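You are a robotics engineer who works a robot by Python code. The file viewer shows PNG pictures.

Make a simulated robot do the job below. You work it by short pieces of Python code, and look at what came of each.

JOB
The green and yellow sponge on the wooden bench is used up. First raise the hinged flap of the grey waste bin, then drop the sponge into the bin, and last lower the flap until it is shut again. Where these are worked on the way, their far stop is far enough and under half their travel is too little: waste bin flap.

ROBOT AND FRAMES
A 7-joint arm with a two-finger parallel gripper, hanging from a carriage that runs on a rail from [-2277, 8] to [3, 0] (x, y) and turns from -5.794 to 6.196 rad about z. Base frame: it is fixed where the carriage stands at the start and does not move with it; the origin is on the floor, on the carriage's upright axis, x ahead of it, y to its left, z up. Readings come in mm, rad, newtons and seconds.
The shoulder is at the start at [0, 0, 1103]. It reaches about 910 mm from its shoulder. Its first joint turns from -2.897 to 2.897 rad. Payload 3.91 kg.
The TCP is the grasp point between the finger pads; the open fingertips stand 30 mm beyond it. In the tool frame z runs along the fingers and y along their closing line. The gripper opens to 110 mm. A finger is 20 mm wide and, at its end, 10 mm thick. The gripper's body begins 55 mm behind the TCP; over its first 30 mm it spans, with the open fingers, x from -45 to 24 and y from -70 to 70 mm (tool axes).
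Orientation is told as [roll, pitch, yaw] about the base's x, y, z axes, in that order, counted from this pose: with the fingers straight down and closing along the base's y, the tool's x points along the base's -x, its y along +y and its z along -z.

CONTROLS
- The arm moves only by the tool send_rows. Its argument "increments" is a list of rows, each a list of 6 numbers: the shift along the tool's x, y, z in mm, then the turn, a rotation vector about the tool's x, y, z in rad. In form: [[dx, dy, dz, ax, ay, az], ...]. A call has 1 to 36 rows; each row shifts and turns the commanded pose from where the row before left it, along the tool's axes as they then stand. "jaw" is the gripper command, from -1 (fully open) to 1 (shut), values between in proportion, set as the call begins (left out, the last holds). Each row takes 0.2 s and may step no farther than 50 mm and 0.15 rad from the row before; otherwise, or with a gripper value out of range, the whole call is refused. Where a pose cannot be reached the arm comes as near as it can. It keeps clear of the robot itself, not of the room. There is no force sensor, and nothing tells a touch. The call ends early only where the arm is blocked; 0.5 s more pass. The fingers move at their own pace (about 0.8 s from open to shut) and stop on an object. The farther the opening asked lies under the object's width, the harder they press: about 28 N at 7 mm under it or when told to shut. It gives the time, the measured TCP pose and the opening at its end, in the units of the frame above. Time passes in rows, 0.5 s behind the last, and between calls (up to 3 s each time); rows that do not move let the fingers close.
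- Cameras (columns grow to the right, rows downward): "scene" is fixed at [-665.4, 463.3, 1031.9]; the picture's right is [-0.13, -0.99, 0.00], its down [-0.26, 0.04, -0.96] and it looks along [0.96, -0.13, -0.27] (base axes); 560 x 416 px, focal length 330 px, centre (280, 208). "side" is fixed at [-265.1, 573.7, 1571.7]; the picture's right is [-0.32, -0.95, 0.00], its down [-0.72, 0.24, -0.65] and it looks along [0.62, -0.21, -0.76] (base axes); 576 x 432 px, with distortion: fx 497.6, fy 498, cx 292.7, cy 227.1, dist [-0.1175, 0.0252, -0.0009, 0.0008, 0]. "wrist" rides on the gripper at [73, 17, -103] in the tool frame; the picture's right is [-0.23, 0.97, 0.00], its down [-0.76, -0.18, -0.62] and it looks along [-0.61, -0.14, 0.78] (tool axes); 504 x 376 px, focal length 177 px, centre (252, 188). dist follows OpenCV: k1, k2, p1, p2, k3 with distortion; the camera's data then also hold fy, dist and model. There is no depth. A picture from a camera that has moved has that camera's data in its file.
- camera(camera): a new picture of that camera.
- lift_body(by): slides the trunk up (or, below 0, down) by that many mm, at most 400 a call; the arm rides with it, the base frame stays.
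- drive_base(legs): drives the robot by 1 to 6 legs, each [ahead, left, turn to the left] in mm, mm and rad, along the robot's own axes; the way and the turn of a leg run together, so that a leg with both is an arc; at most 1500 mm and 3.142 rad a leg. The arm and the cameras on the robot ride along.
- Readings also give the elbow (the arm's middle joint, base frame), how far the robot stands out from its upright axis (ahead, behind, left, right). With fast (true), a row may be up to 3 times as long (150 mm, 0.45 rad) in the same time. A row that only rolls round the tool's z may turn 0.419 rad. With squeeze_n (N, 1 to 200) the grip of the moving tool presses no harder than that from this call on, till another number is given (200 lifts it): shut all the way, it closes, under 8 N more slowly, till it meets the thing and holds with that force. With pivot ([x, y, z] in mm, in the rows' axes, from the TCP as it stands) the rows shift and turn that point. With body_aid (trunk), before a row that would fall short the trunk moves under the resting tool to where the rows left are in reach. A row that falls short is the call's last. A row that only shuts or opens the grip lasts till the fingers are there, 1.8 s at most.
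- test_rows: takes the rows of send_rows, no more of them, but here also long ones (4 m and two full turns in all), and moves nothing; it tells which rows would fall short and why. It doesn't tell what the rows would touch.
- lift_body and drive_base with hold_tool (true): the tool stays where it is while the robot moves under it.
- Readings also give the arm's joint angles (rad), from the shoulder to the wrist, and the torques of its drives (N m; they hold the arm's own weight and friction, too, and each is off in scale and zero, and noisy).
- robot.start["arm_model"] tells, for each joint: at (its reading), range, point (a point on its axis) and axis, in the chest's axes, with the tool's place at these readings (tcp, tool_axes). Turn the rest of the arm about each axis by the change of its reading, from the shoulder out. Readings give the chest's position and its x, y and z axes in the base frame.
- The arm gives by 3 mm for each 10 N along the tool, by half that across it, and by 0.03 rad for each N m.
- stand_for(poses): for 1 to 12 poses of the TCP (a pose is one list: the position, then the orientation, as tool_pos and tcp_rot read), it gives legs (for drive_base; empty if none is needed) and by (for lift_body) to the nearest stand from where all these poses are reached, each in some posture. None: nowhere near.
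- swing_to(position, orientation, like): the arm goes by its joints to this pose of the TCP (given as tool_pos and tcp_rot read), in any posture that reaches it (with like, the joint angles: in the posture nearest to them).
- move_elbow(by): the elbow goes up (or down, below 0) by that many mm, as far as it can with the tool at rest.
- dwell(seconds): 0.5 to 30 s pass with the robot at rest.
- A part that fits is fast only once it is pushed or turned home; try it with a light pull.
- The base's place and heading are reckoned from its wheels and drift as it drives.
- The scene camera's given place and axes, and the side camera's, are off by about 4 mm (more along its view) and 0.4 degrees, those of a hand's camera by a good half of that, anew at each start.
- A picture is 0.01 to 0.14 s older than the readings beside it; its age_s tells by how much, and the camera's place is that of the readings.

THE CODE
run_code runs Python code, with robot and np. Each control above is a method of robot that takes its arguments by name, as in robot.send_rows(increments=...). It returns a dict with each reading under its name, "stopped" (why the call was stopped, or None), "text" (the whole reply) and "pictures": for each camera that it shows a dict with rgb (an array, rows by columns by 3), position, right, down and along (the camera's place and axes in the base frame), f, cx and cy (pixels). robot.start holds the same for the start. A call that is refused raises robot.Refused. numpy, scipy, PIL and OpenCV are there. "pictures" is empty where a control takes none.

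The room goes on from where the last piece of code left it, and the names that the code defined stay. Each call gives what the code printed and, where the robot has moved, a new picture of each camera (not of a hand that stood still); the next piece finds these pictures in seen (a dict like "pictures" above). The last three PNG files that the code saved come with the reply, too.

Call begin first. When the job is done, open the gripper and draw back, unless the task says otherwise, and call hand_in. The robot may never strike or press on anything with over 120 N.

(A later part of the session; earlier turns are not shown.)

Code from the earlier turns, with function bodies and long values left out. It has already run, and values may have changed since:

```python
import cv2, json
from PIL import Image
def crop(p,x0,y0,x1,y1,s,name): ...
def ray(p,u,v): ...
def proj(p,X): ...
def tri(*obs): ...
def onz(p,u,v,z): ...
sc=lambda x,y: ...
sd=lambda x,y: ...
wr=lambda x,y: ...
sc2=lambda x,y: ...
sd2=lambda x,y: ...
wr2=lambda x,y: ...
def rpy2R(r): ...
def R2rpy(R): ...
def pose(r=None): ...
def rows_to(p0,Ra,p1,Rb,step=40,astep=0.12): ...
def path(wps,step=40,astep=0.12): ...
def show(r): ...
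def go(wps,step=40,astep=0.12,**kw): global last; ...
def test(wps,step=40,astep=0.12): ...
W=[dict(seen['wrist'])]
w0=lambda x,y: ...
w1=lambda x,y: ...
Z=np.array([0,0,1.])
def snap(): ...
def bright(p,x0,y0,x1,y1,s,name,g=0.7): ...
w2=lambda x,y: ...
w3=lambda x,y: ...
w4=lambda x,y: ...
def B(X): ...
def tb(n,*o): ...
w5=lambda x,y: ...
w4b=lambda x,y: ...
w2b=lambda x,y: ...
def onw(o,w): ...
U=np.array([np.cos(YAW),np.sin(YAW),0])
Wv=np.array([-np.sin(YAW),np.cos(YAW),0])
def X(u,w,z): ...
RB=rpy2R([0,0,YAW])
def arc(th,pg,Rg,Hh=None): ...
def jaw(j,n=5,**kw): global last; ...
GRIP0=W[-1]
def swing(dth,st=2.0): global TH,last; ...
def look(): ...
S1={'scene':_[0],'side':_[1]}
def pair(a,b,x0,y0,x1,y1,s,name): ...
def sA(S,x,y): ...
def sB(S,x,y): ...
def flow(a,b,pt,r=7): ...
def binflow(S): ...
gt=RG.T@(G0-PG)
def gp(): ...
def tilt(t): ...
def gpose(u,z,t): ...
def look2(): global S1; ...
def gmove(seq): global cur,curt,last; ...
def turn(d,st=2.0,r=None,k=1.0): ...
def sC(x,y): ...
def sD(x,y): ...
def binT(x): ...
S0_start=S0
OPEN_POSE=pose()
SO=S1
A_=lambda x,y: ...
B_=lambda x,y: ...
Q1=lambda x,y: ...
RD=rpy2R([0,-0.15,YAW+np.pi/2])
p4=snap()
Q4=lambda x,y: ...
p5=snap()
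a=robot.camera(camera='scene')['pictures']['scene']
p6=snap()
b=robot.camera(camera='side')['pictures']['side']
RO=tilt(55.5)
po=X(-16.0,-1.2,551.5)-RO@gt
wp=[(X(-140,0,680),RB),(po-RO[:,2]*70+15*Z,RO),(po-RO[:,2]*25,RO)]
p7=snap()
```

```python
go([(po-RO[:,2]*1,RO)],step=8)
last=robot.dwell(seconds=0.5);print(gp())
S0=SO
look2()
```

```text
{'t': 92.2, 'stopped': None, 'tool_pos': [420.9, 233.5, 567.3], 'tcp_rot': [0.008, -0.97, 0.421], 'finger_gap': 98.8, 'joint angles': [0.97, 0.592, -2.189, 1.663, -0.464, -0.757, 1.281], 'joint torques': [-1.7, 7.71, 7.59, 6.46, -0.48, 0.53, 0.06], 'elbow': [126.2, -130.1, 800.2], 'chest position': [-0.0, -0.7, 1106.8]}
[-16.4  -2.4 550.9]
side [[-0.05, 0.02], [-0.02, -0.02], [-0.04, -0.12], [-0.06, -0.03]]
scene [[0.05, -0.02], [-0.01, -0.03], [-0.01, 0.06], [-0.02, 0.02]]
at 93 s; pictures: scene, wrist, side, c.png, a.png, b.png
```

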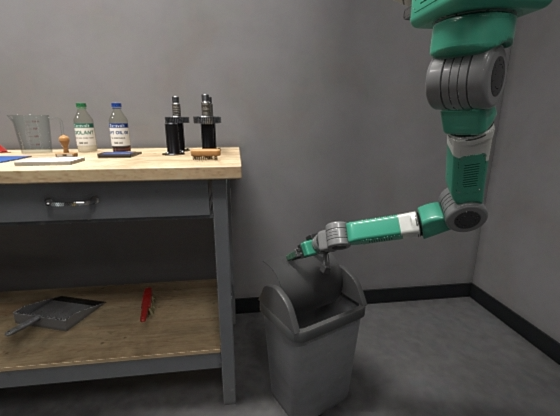

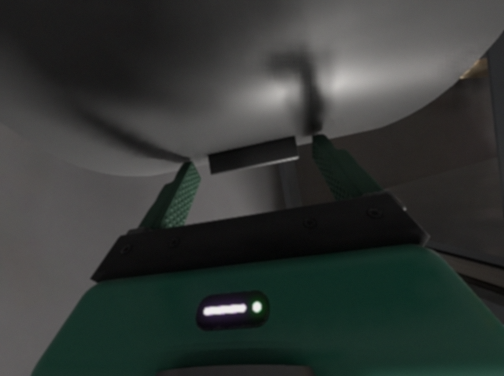

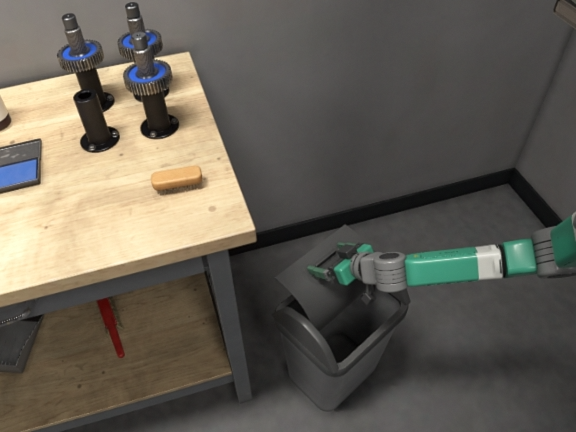

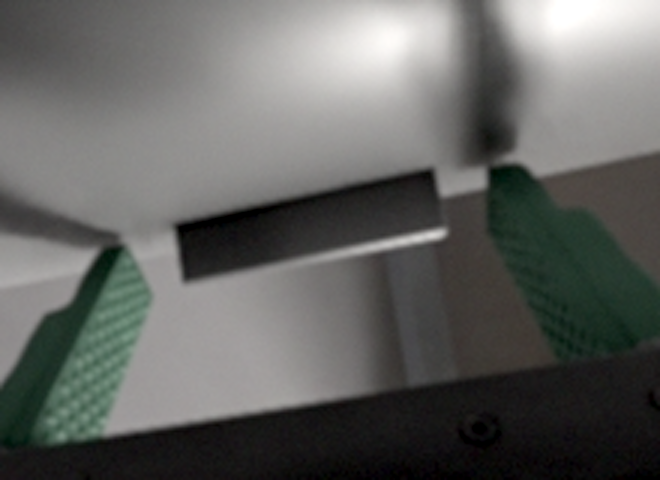

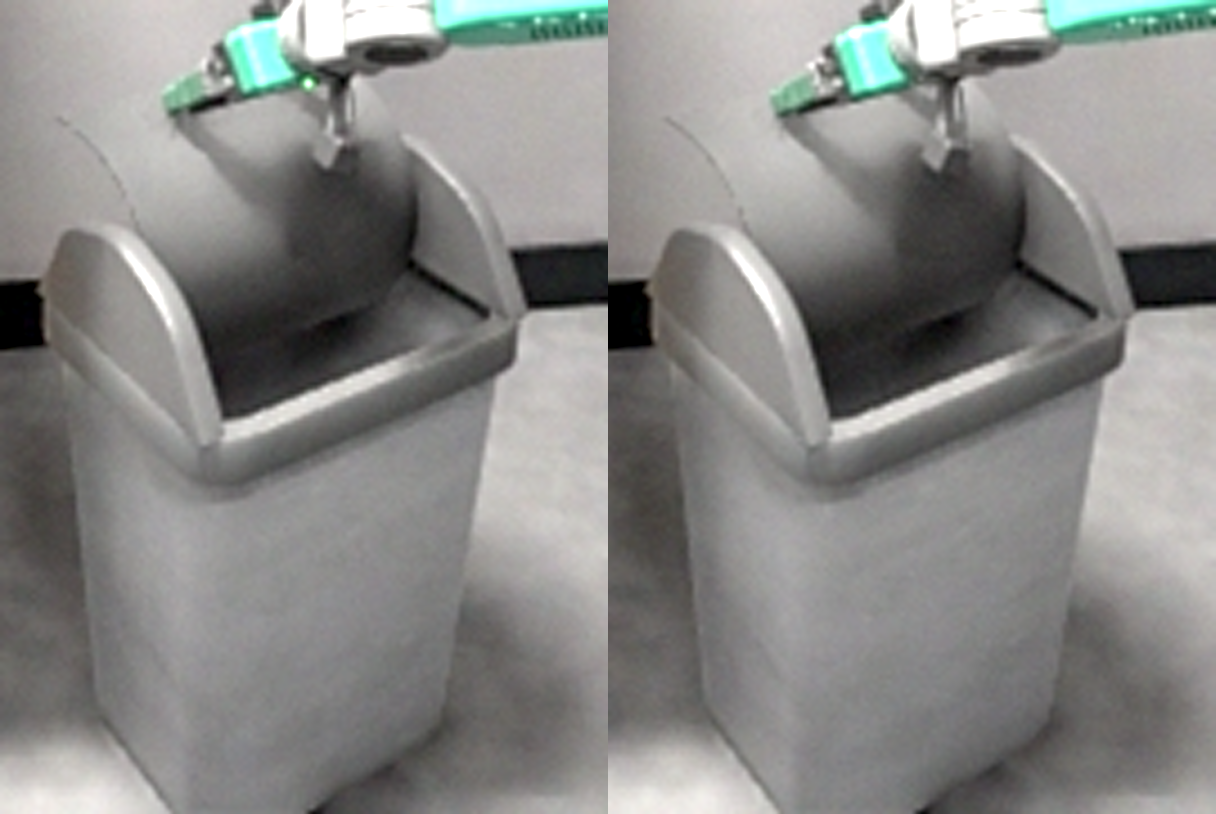

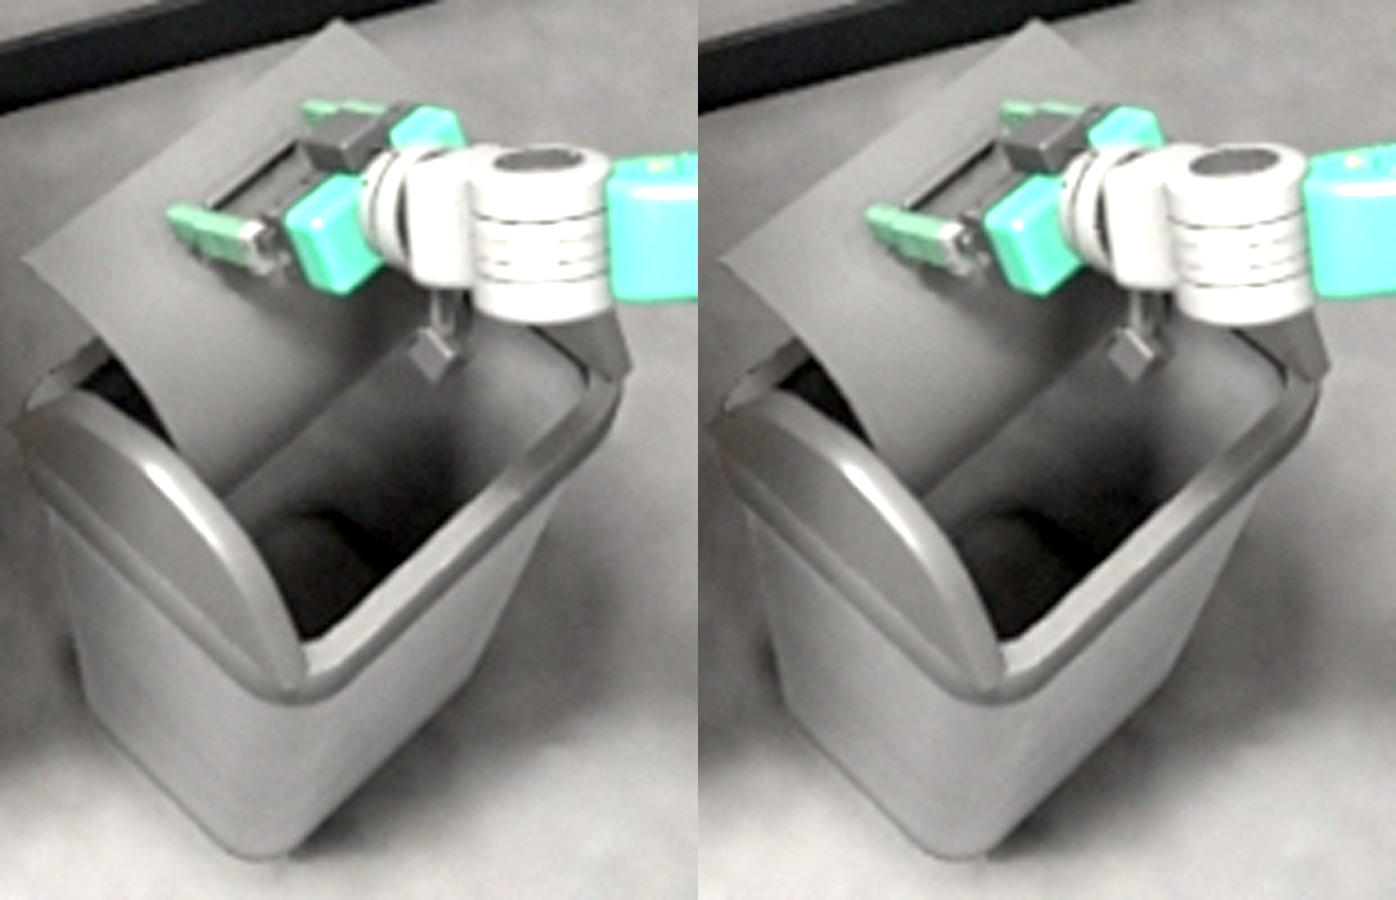

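```python
PV=np.array([-86.5,481.5]);cur=np.array([-16.4,550.9]);curt=55.5
v=cur-PV;r0=np.linalg.norm(v);a0=np.arctan2(v[1],v[0]);print(r0,np.degrees(a0))
test([gpose(PV[0]+r0*np.cos(a0-np.radians(d)),PV[1]+r0*np.sin(a0-np.radians(d)),curt-0.9*d) for d in range(4,66,4)])
go([(pose()[0]+1.0*Wv,None)])
jaw(1,6,squeeze_n=22)
print(gp())
turn(-28,k=0.9);look2()
```

```text
98.64263783983068 44.71249670940008
every row is in reach
{'t': 93.0, 'stopped': None, 'tool_pos': [421.0, 233.2, 567.2], 'tcp_rot': [0.008, -0.97, 0.421], 'finger_gap': 98.8, 'joint angles': [0.97, 0.592, -2.189, 1.663, -0.464, -0.757, 1.281], 'joint torques': [-2.26, 7.33, 7.73, 6.04, -0.61, 0.51, 0.04], 'elbow': [128.1, -132.8, 799.6], 'chest position': [-0.0, -0.7, 1106.8]}
{'t': 95.2, 'stopped': None, 'tool_pos': [421.1, 233.8, 567.2], 'tcp_rot': [0.006, -0.969, 0.425], 'finger_gap': 74.8, 'joint angles': [0.969, 0.59, -2.187, 1.662, -0.464, -0.759, 1.279], 'joint torques': [-1.87, 7.36, 7.42, 6.2, -0.5, 0.49, 0.07], 'elbow': [127.7, -133.8, 798.8], 'chest position': [0.1, -0.6, 1106.8]}
[-16.1  -1.9 550.9]
{'t': 98.5, 'stopped': None, 'tool_pos': [449.7, 248.4, 532.2], 'tcp_rot': [0.003, -0.521, 0.428], 'finger_gap': 74.8, 'joint angles': [0.531, 0.721, -1.862, 1.452, 0.284, -0.937, 0.949], 'joint torques': [-1.64, 14.01, 10.7, 5.11, -0.66, 0.79, 0.19], 'elbow': [214.4, -82.9, 832.4], 'chest position': [-1.0, -0.1, 1106.8]}
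cmd [  8.  509.9] 30.3 meas [ 7.40e+00 -4.00e-01  5.11e+02] flap 36.8
side [[-0.15, -0.35], [-0.17, -0.16], [-0.51, -0.25], [0.07, -0.13]]
scene [[0.14, -0.3], [1.84, 2.82], [-0.21, 0.07], [-0.41, -0.1]]
at 99 s; pictures: scene, wrist, side, c.png, a.png, b.png
```

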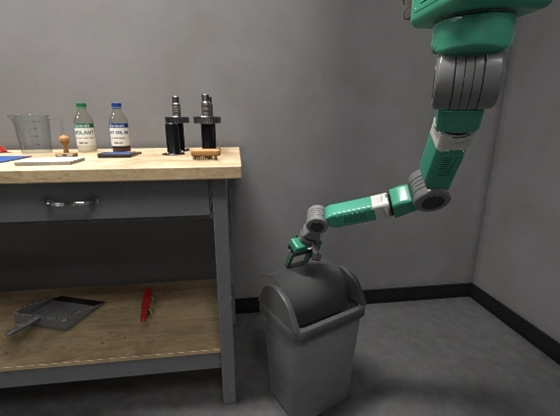

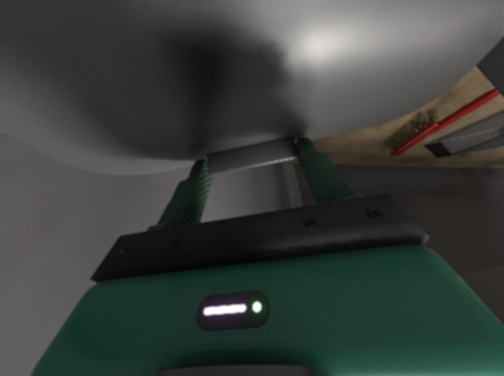

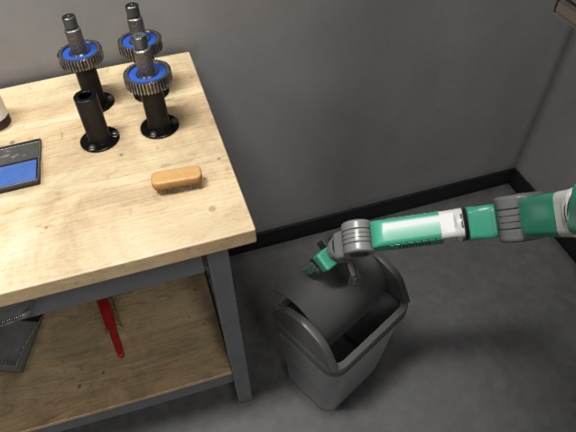

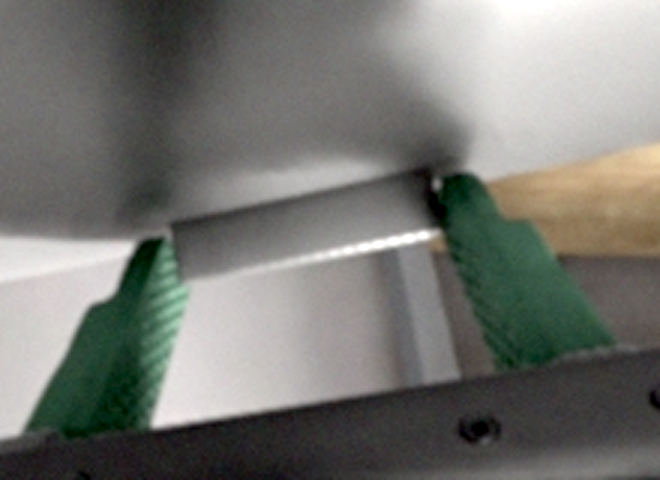

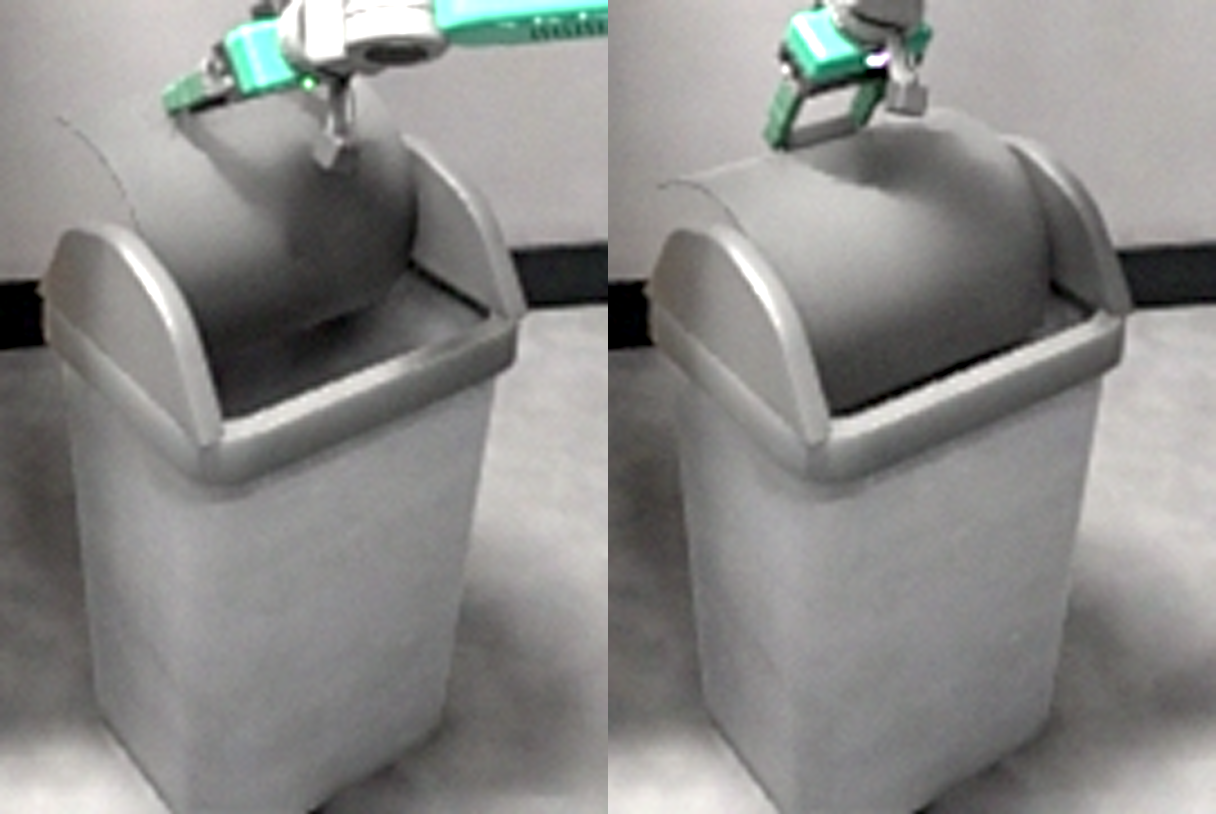

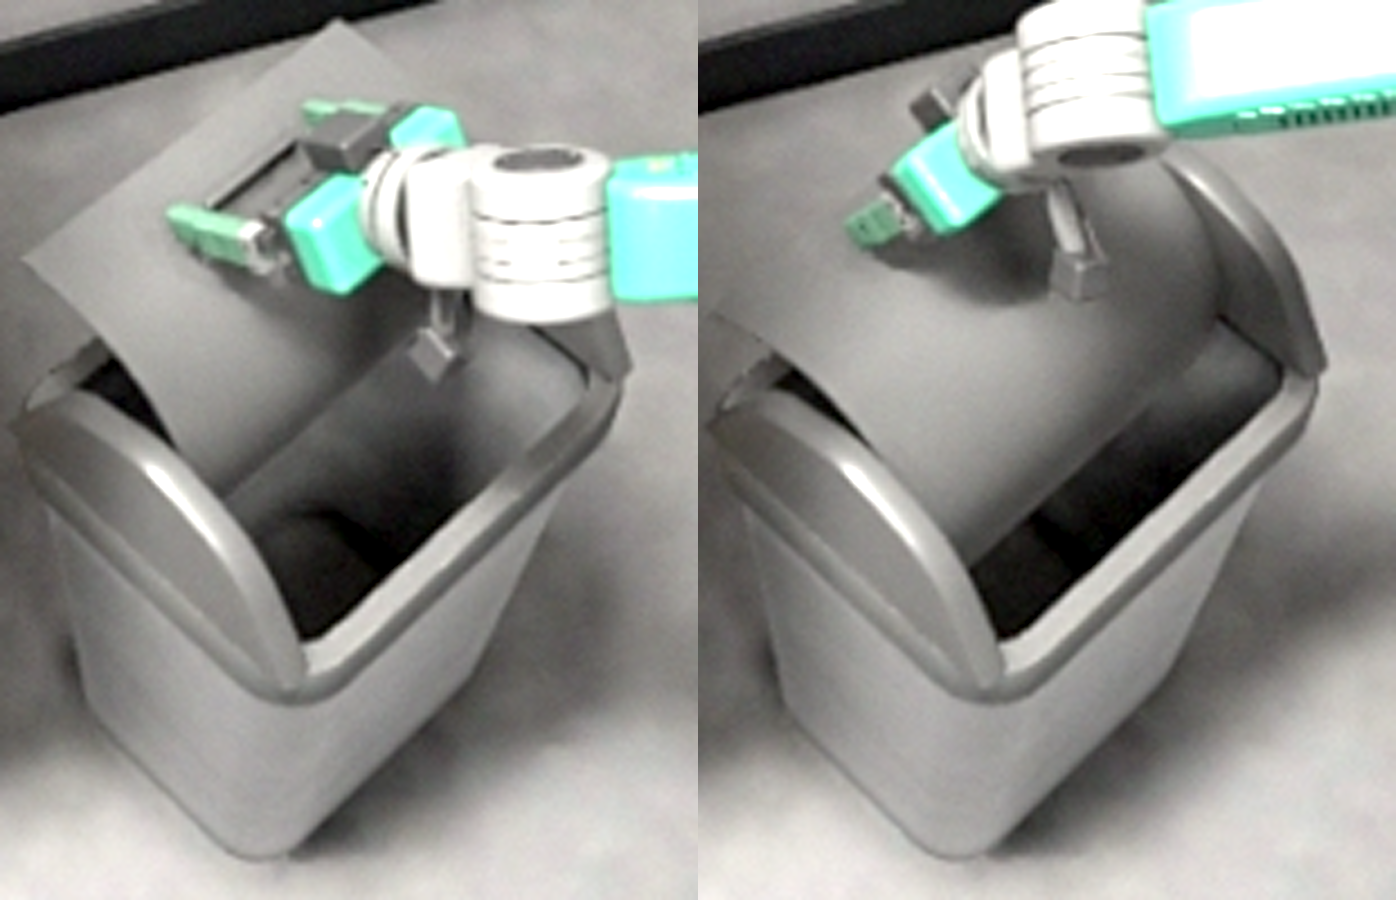

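```python
turn(-29,k=0.9,r=98.3);look2()
pair(GRIP0,W[-1],0,60,504,220,1.9,'c.png')
```

```text
{'t': 101.9, 'stopped': None, 'tool_pos': [460.5, 253.9, 484.2], 'tcp_rot': [0.003, -0.071, 0.423], 'finger_gap': 74.8, 'joint angles': [0.087, 0.81, -1.606, 0.908, 0.902, -1.049, 0.579], 'joint torques': [-2.61, 19.95, 8.71, 3.77, -0.06, 1.05, 0.06], 'elbow': [262.5, 14.1, 857.5], 'chest position': [-0.6, -0.2, 1107.1]}
cmd [  9.5 460.6] 4.199999999999999 meas [9.700e+00 1.000e-01 4.623e+02] flap 7.8
side [[-0.49, -0.36], [-0.37, -0.14], [-0.48, -0.53], [-0.53, -0.26]]
scene [[-0.15, -0.28], [47.83, 84.98], [-0.22, 0.13], [-0.56, 0.17]]
at 102 s; pictures: scene, wrist, side, a.png, b.png, c.png
```

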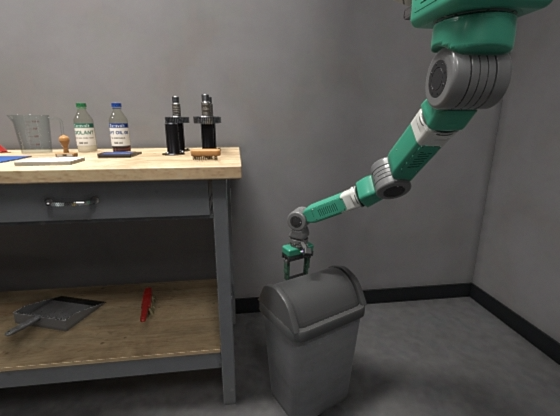

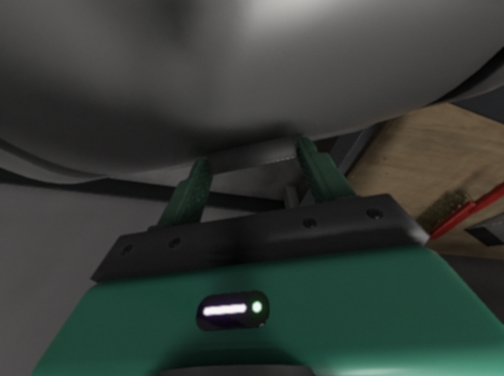

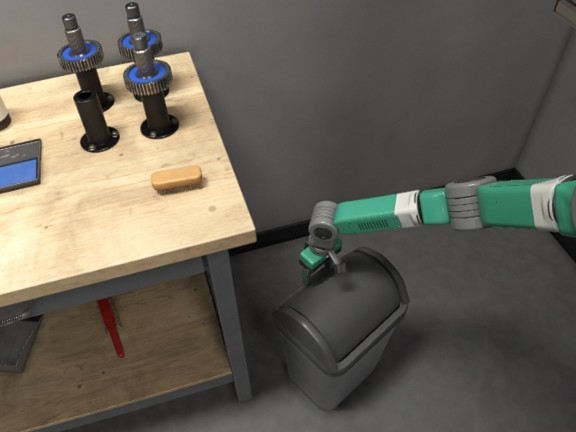

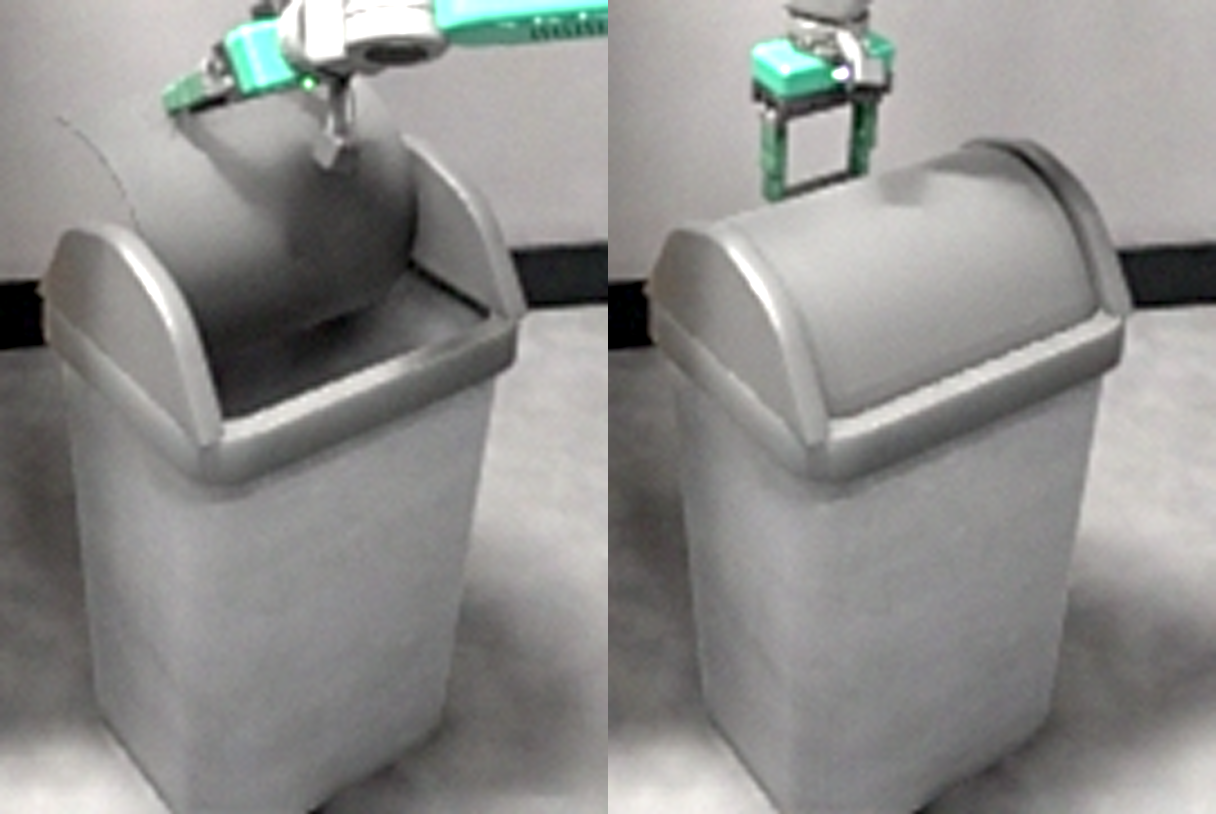

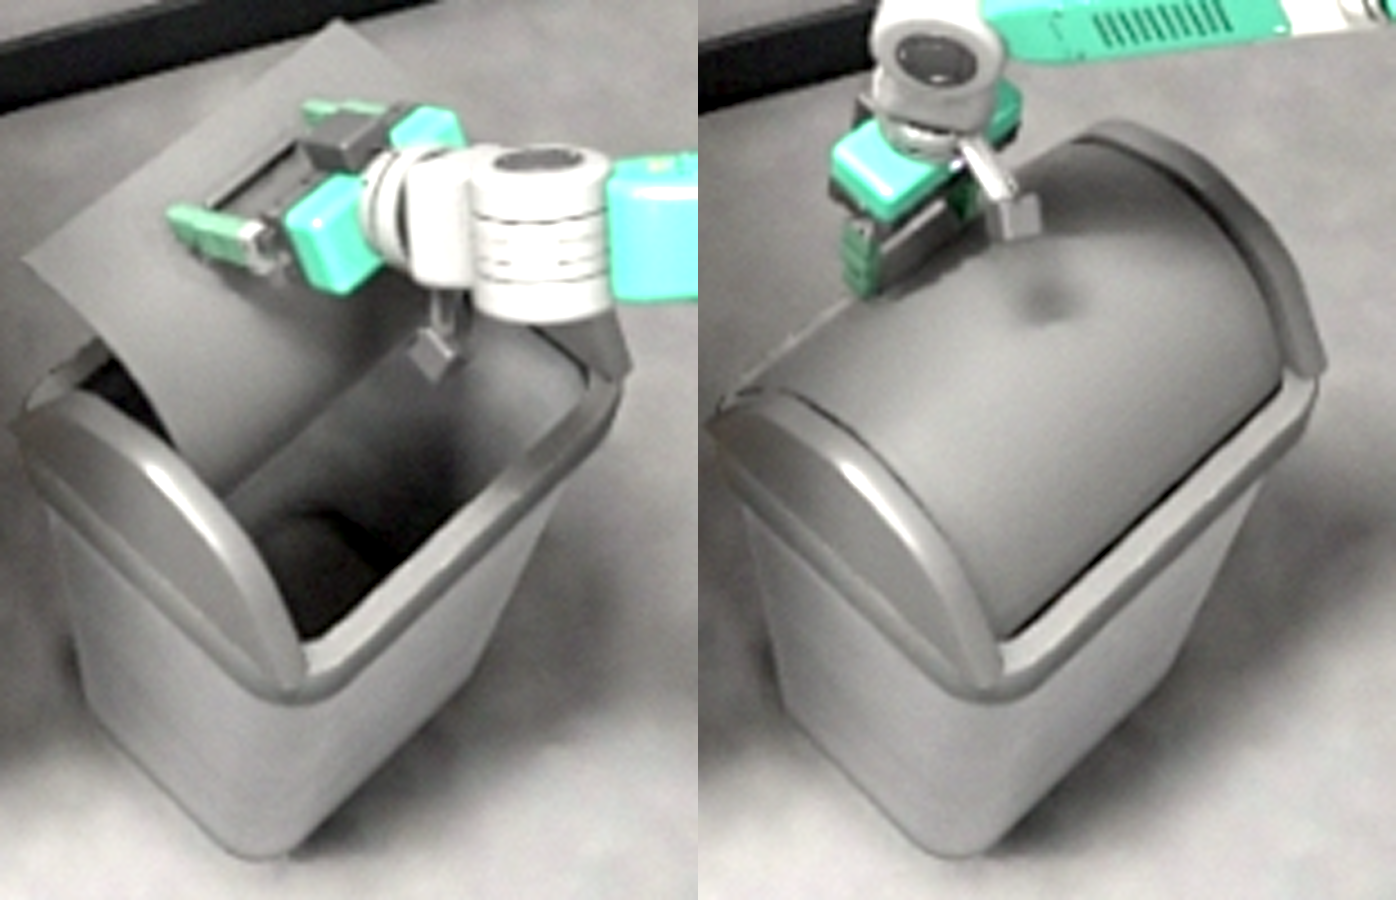

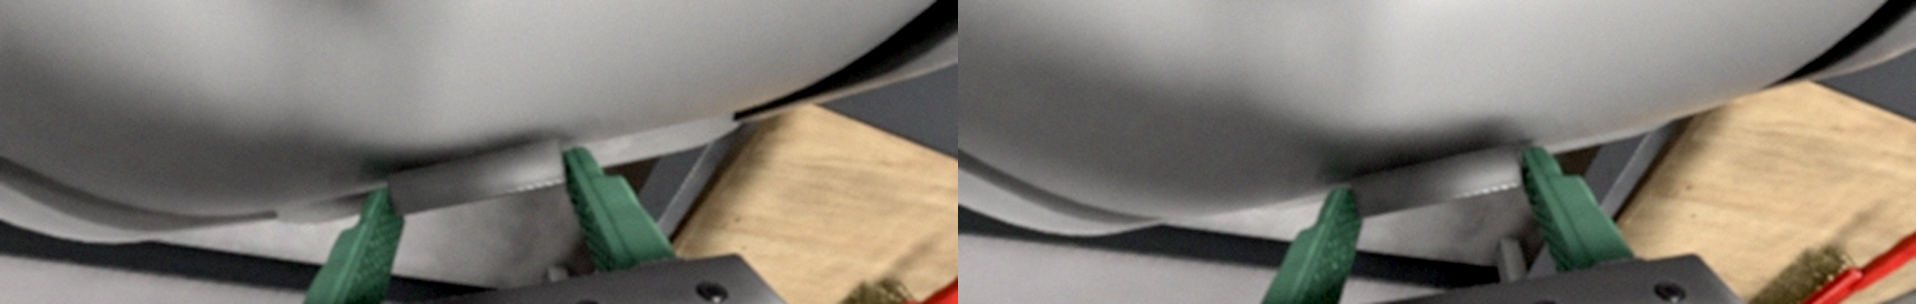

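```python
turn(-7,st=1.0,k=0.6,r=97.8);look2()
pair(S0_start['scene'],S1['scene'],250,235,385,416,4.5,'a.png')
pair(S0_start['side'],S1['side'],270,220,425,420,4.5,'b.png')
pair(GRIP0,W[-1],0,60,504,220,1.9,'c.png')
```

```text
{'t': 103.7, 'stopped': None, 'tool_pos': [460.1, 252.8, 471.4], 'tcp_rot': [0.001, 0.005, 0.425], 'finger_gap': 74.8, 'joint angles': [-0.019, 0.815, -1.548, 0.745, 0.993, -1.059, 0.487], 'joint torques': [-1.17, 20.97, 7.46, 3.02, -0.13, 0.71, 0.03], 'elbow': [259.8, 43.0, 863.9], 'chest position': [-0.6, 0.1, 1107.1]}
cmd [  5.8 449.2] -8.881784197001252e-16 meas [  7.2  -0.8 449.8] flap 0.8
side [[-0.05, -0.47], [-0.39, -0.18], [-0.53, -0.45], [-0.54, -0.35]]
scene [[-0.14, -0.27], [47.37, 87.75], [-0.23, 0.07], [-0.56, 0.1]]
at 104 s; pictures: scene, wrist, side, a.png, b.png, c.png
```

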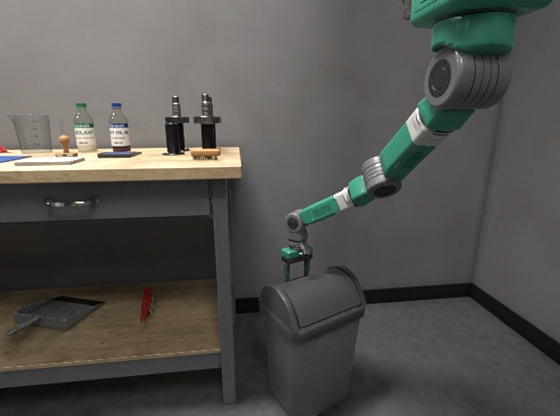

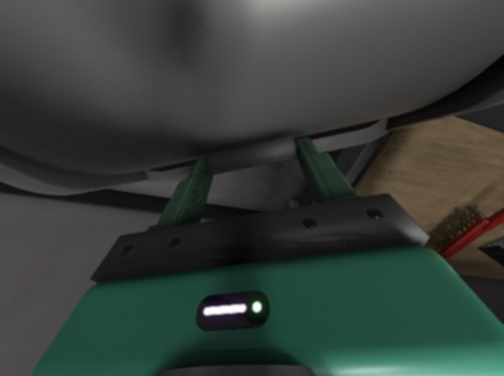

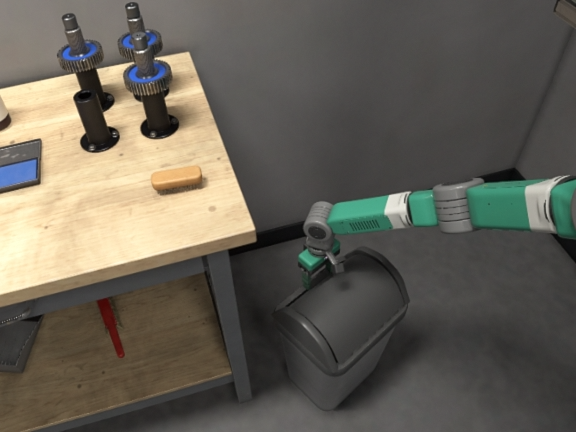

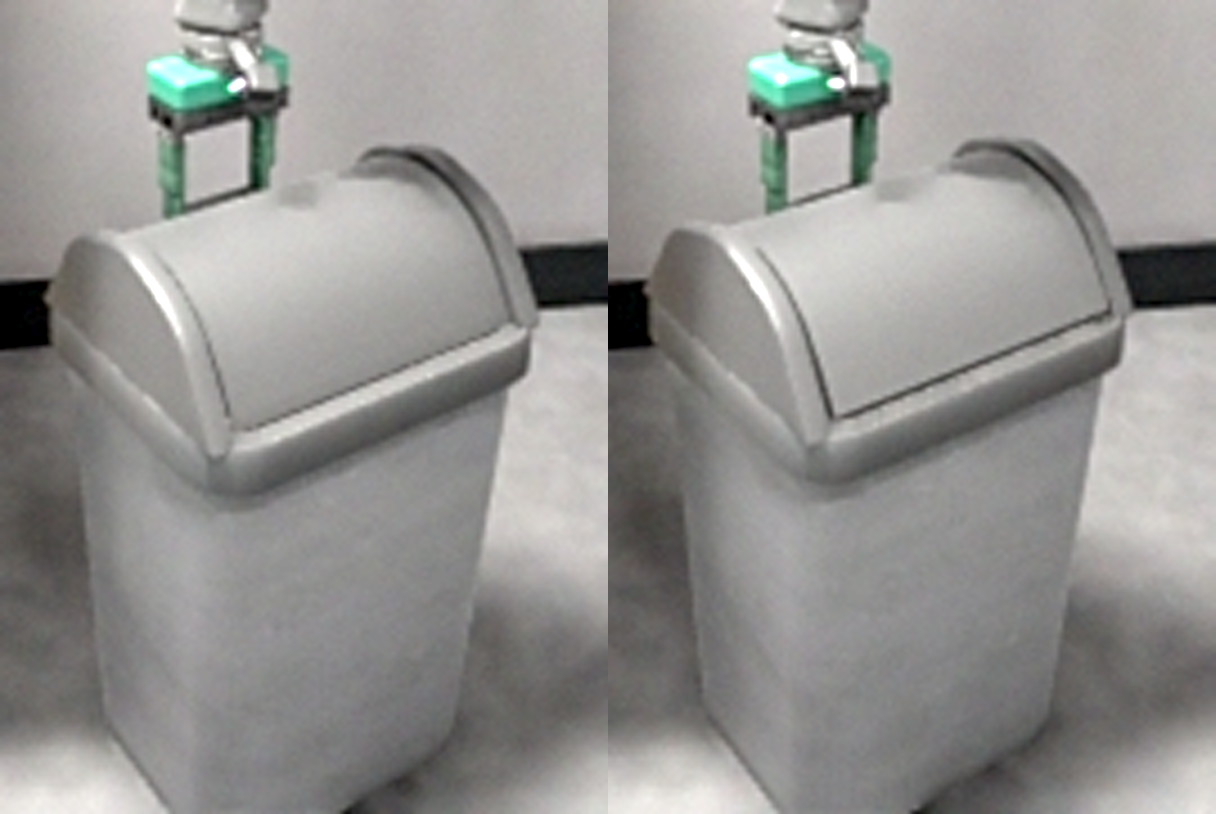

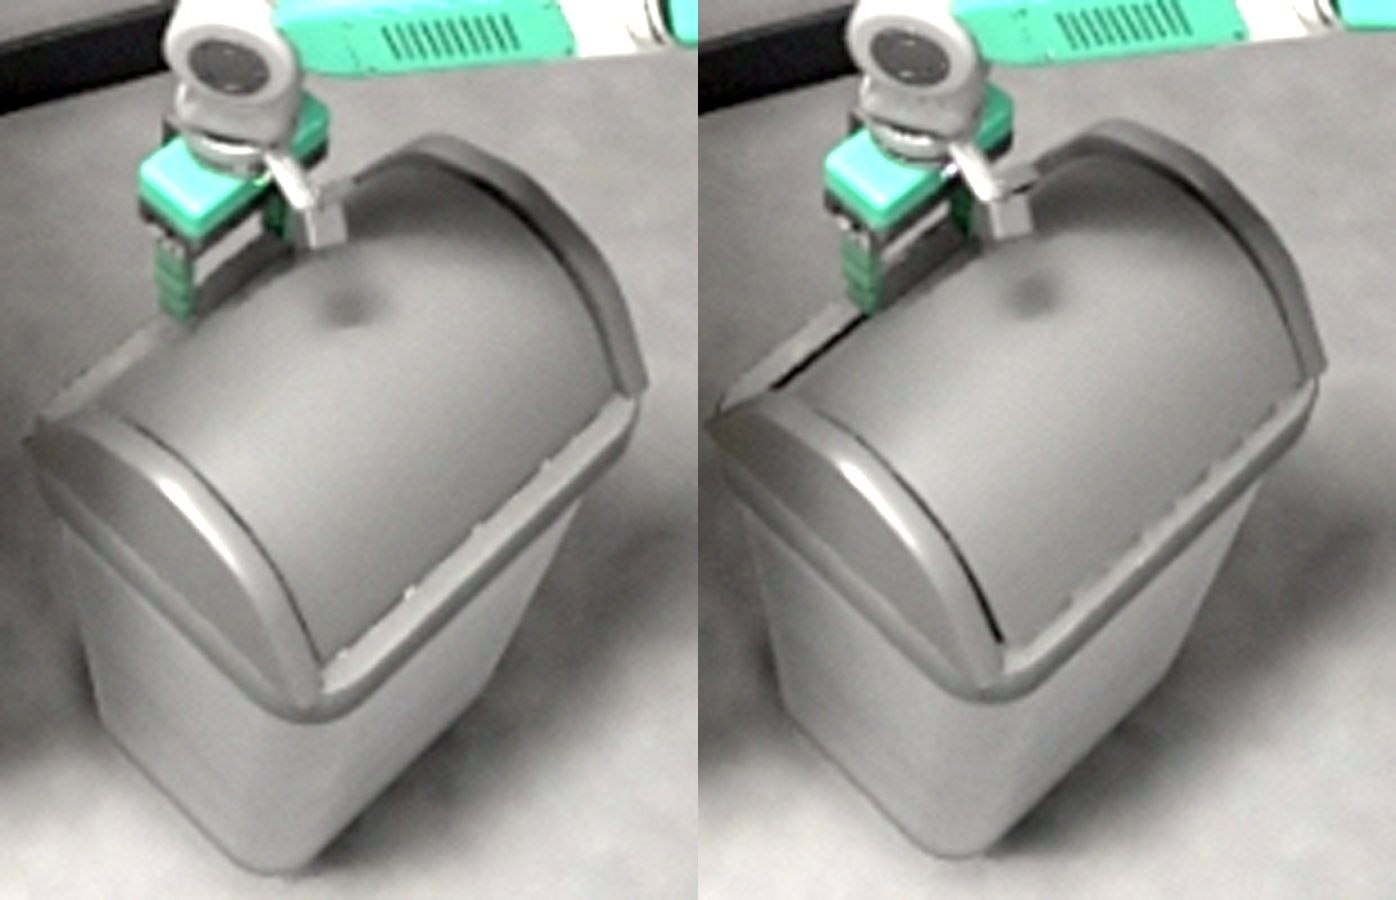

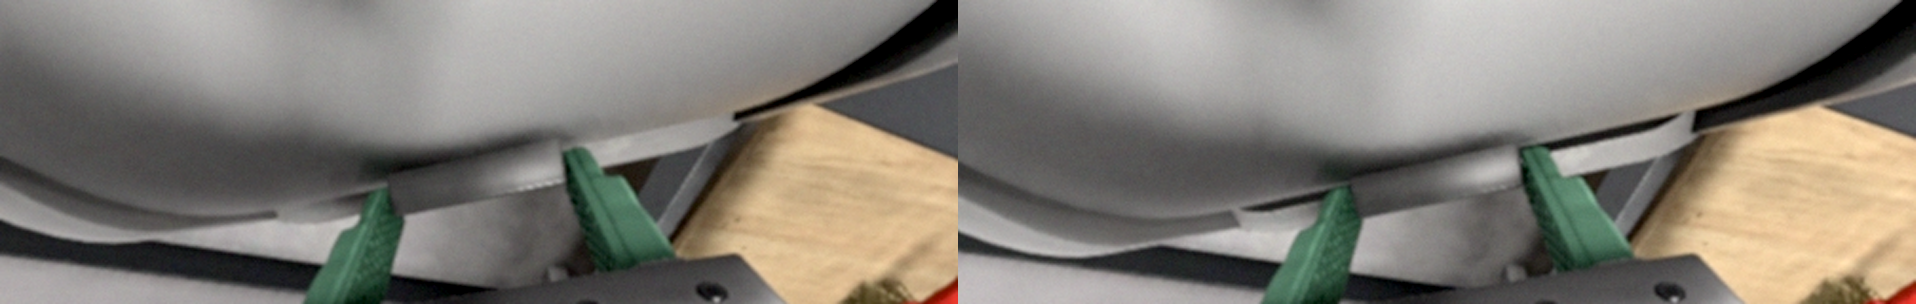

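```python
turn(3,st=0.6,k=0.6,r=98.5)
jaw(-0.8,5);print(gp())
look2()
pair(S0_start['scene'],S1['scene'],250,235,385,416,4.5,'a.png')
pair(S0_start['side'],S1['side'],270,220,425,420,4.5,'b.png')
pair(GRIP0,W[-1],0,60,504,220,1.9,'c.png')
```

```text
{'t': 105.0, 'stopped': None, 'tool_pos': [460.2, 252.3, 473.6], 'tcp_rot': [0.002, -0.025, 0.423], 'finger_gap': 74.8, 'joint angles': [0.019, 0.81, -1.567, 0.805, 0.955, -1.051, 0.524], 'joint torques': [-1.75, 21.27, 7.97, 2.89, -0.19, 0.77, 0.02], 'elbow': [256.3, 32.8, 862.1], 'chest position': [-0.9, -0.1, 1107.1]}
cmd [  8.  453.9] 1.7999999999999992 meas [  7.7  -1.2 451.9] flap 3.8
{'t': 106.3, 'stopped': None, 'tool_pos': [461.1, 253.0, 473.7], 'tcp_rot': [0.01, -0.029, 0.425], 'finger_gap': 99.0, 'joint angles': [0.026, 0.81, -1.564, 0.808, 0.956, -1.047, 0.518], 'joint torques': [-2.06, 20.51, 7.89, 3.08, 0.11, 0.3, 0.04], 'elbow': [259.6, 32.9, 862.1], 'chest position': [-0.2, 1.3, 1106.6]}
[  8.9  -0.8 452. ]
side [[-0.13, -0.47], [-0.39, -0.17], [-0.63, -0.56], [-0.53, -0.36]]
scene [[-0.2, -0.27], [49.17, 88.57], [-0.23, 0.07], [-0.57, 0.14]]
at 106 s; pictures: scene, wrist, side, a.png, b.png, c.png
```

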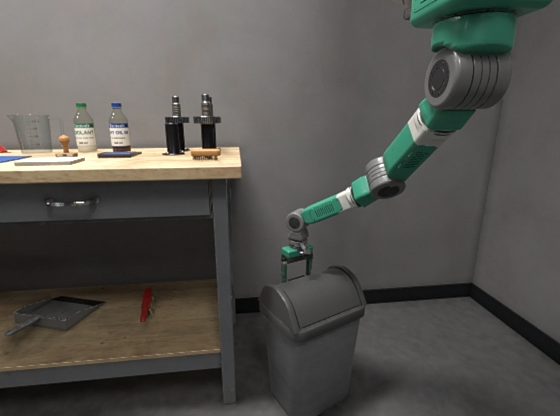

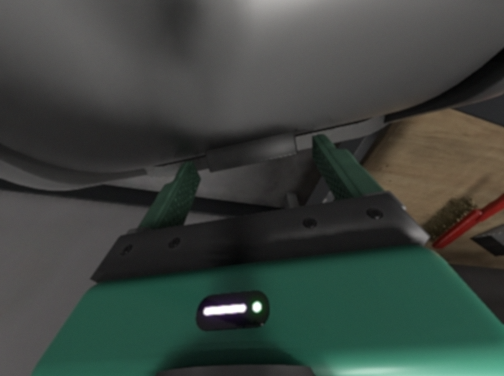

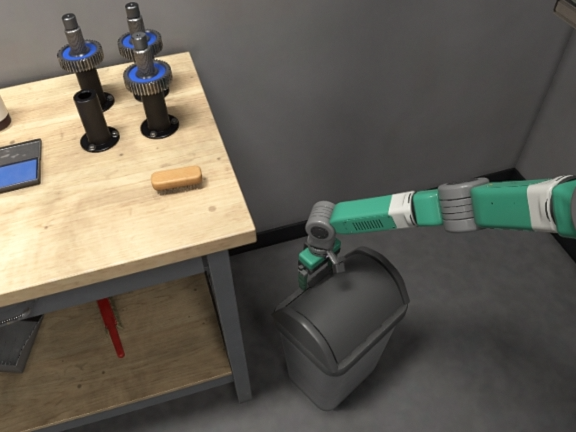

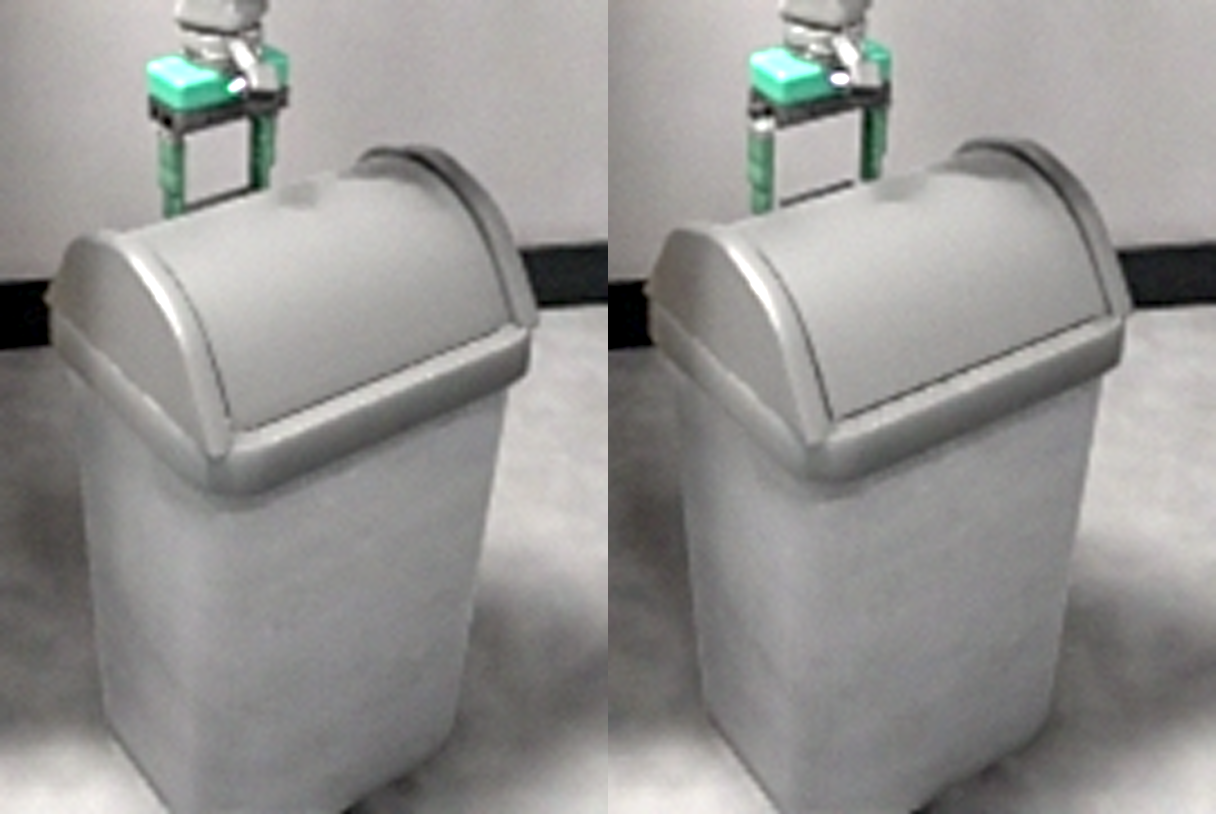

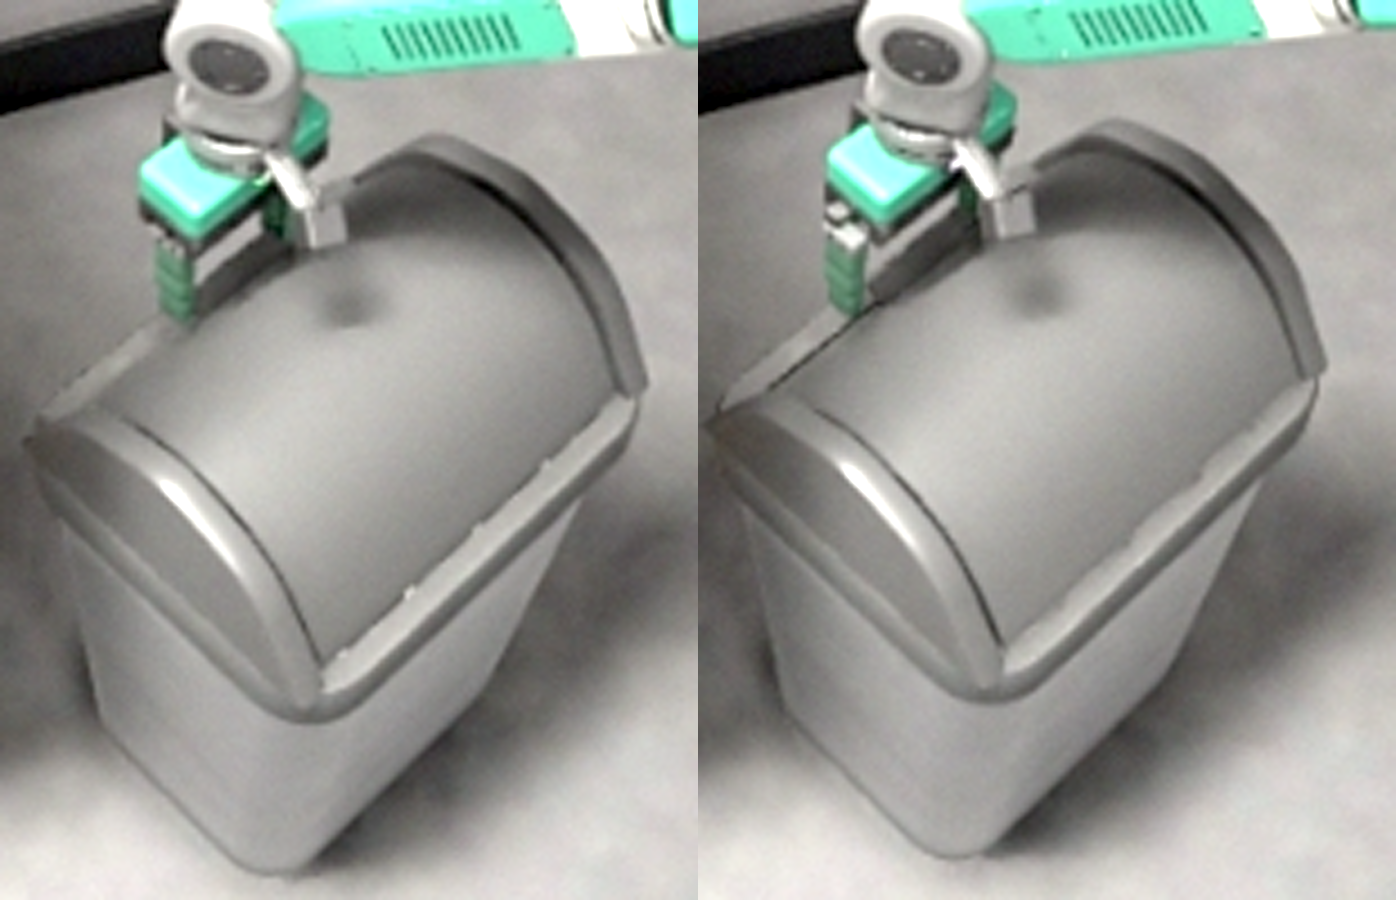

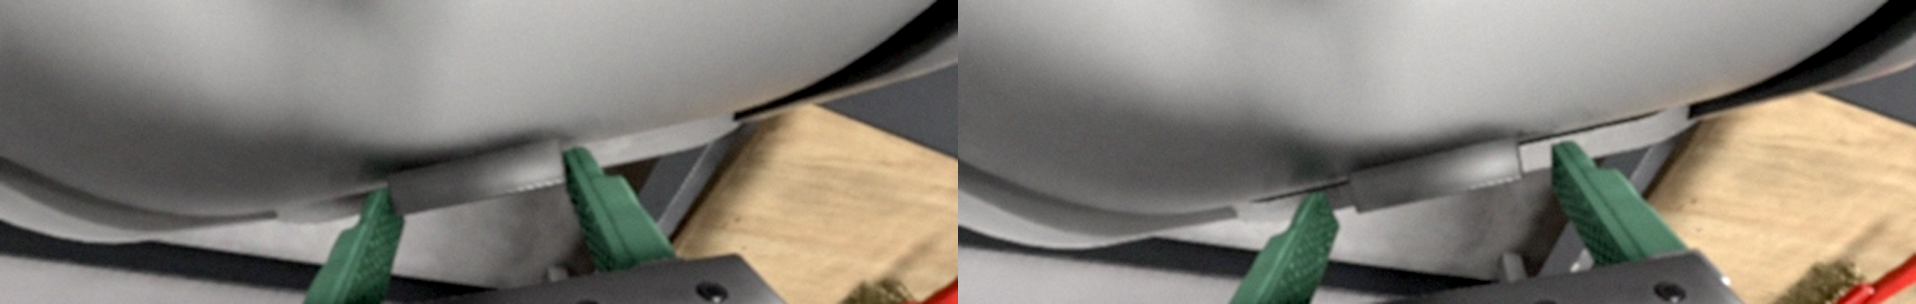

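```python
jaw(1,6);print(gp())
turn(2.3,st=0.5,k=0.8,r=98.5)
jaw(-0.8,5);print(gp())
look2()
def pz(a,b,x0,y0,x1,y1,s,name):
    ims=[]
    for p in(a,b):
        im=cv2.resize(p['rgb'][y0:y1,x0:x1].astype(np.float32),None,fx=s,fy=s,interpolation=cv2.INTER_CUBIC)
        ims.append(np.clip((im-5)/140,0,1)**0.8*255)
    Image.fromarray(np.vstack(ims).astype(np.uint8)).save(name)
pair(S0_start['scene'],S1['scene'],250,235,385,416,4.5,'a.png')
pair(S0_start['side'],S1['side'],270,220,425,420,4.5,'b.png')
pz(GRIP0,W[-1],100,95,420,195,4,'c.png')
```

```text
{'t': 108.5, 'stopped': None, 'tool_pos': [461.1, 253.2, 473.7], 'tcp_rot': [0.01, -0.029, 0.425], 'finger_gap': 74.8, 'joint angles': [0.026, 0.81, -1.564, 0.808, 0.956, -1.047, 0.517], 'joint torques': [-2.18, 20.39, 7.43, 2.94, 0.16, 0.3, 0.0], 'elbow': [259.6, 32.9, 862.1], 'chest position': [-0.2, 1.3, 1106.6]}
[  9.   -0.6 452. ]
{'t': 109.9, 'stopped': None, 'tool_pos': [461.6, 253.6, 479.4], 'tcp_rot': [0.008, -0.073, 0.425], 'finger_gap': 74.8, 'joint angles': [0.077, 0.813, -1.62, 0.883, 0.923, -1.021, 0.574], 'joint torques': [-2.17, 20.59, 8.58, 3.3, 0.33, 0.17, 0.04], 'elbow': [260.0, 18.5, 861.8], 'chest position': [-0.5, 0.3, 1108.0]}
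cmd [  9.1 457.7] 3.639999999999999 meas [ 10.6  -0.5 457.5] flap 6.1
{'t': 111.2, 'stopped': None, 'tool_pos': [462.2, 255.3, 478.9], 'tcp_rot': [0.008, -0.062, 0.424], 'finger_gap': 98.7, 'joint angles': [0.066, 0.815, -1.614, 0.871, 0.934, -1.031, 0.567], 'joint torques': [-2.22, 20.1, 8.43, 3.34, 0.11, 0.33, 0.09], 'elbow': [258.2, 20.7, 861.5], 'chest position': [-0.6, 0.4, 1107.9]}
[ 11.6   0.8 457. ]
side [[-0.4, -0.42], [-0.41, -0.21], [-0.6, -0.44], [-0.54, -0.33]]
scene [[-0.22, -0.3], [49.39, 86.43], [-0.25, 0.12], [-0.57, 0.12]]
at 111 s; pictures: scene, wrist, side, a.png, b.png, c.png
```

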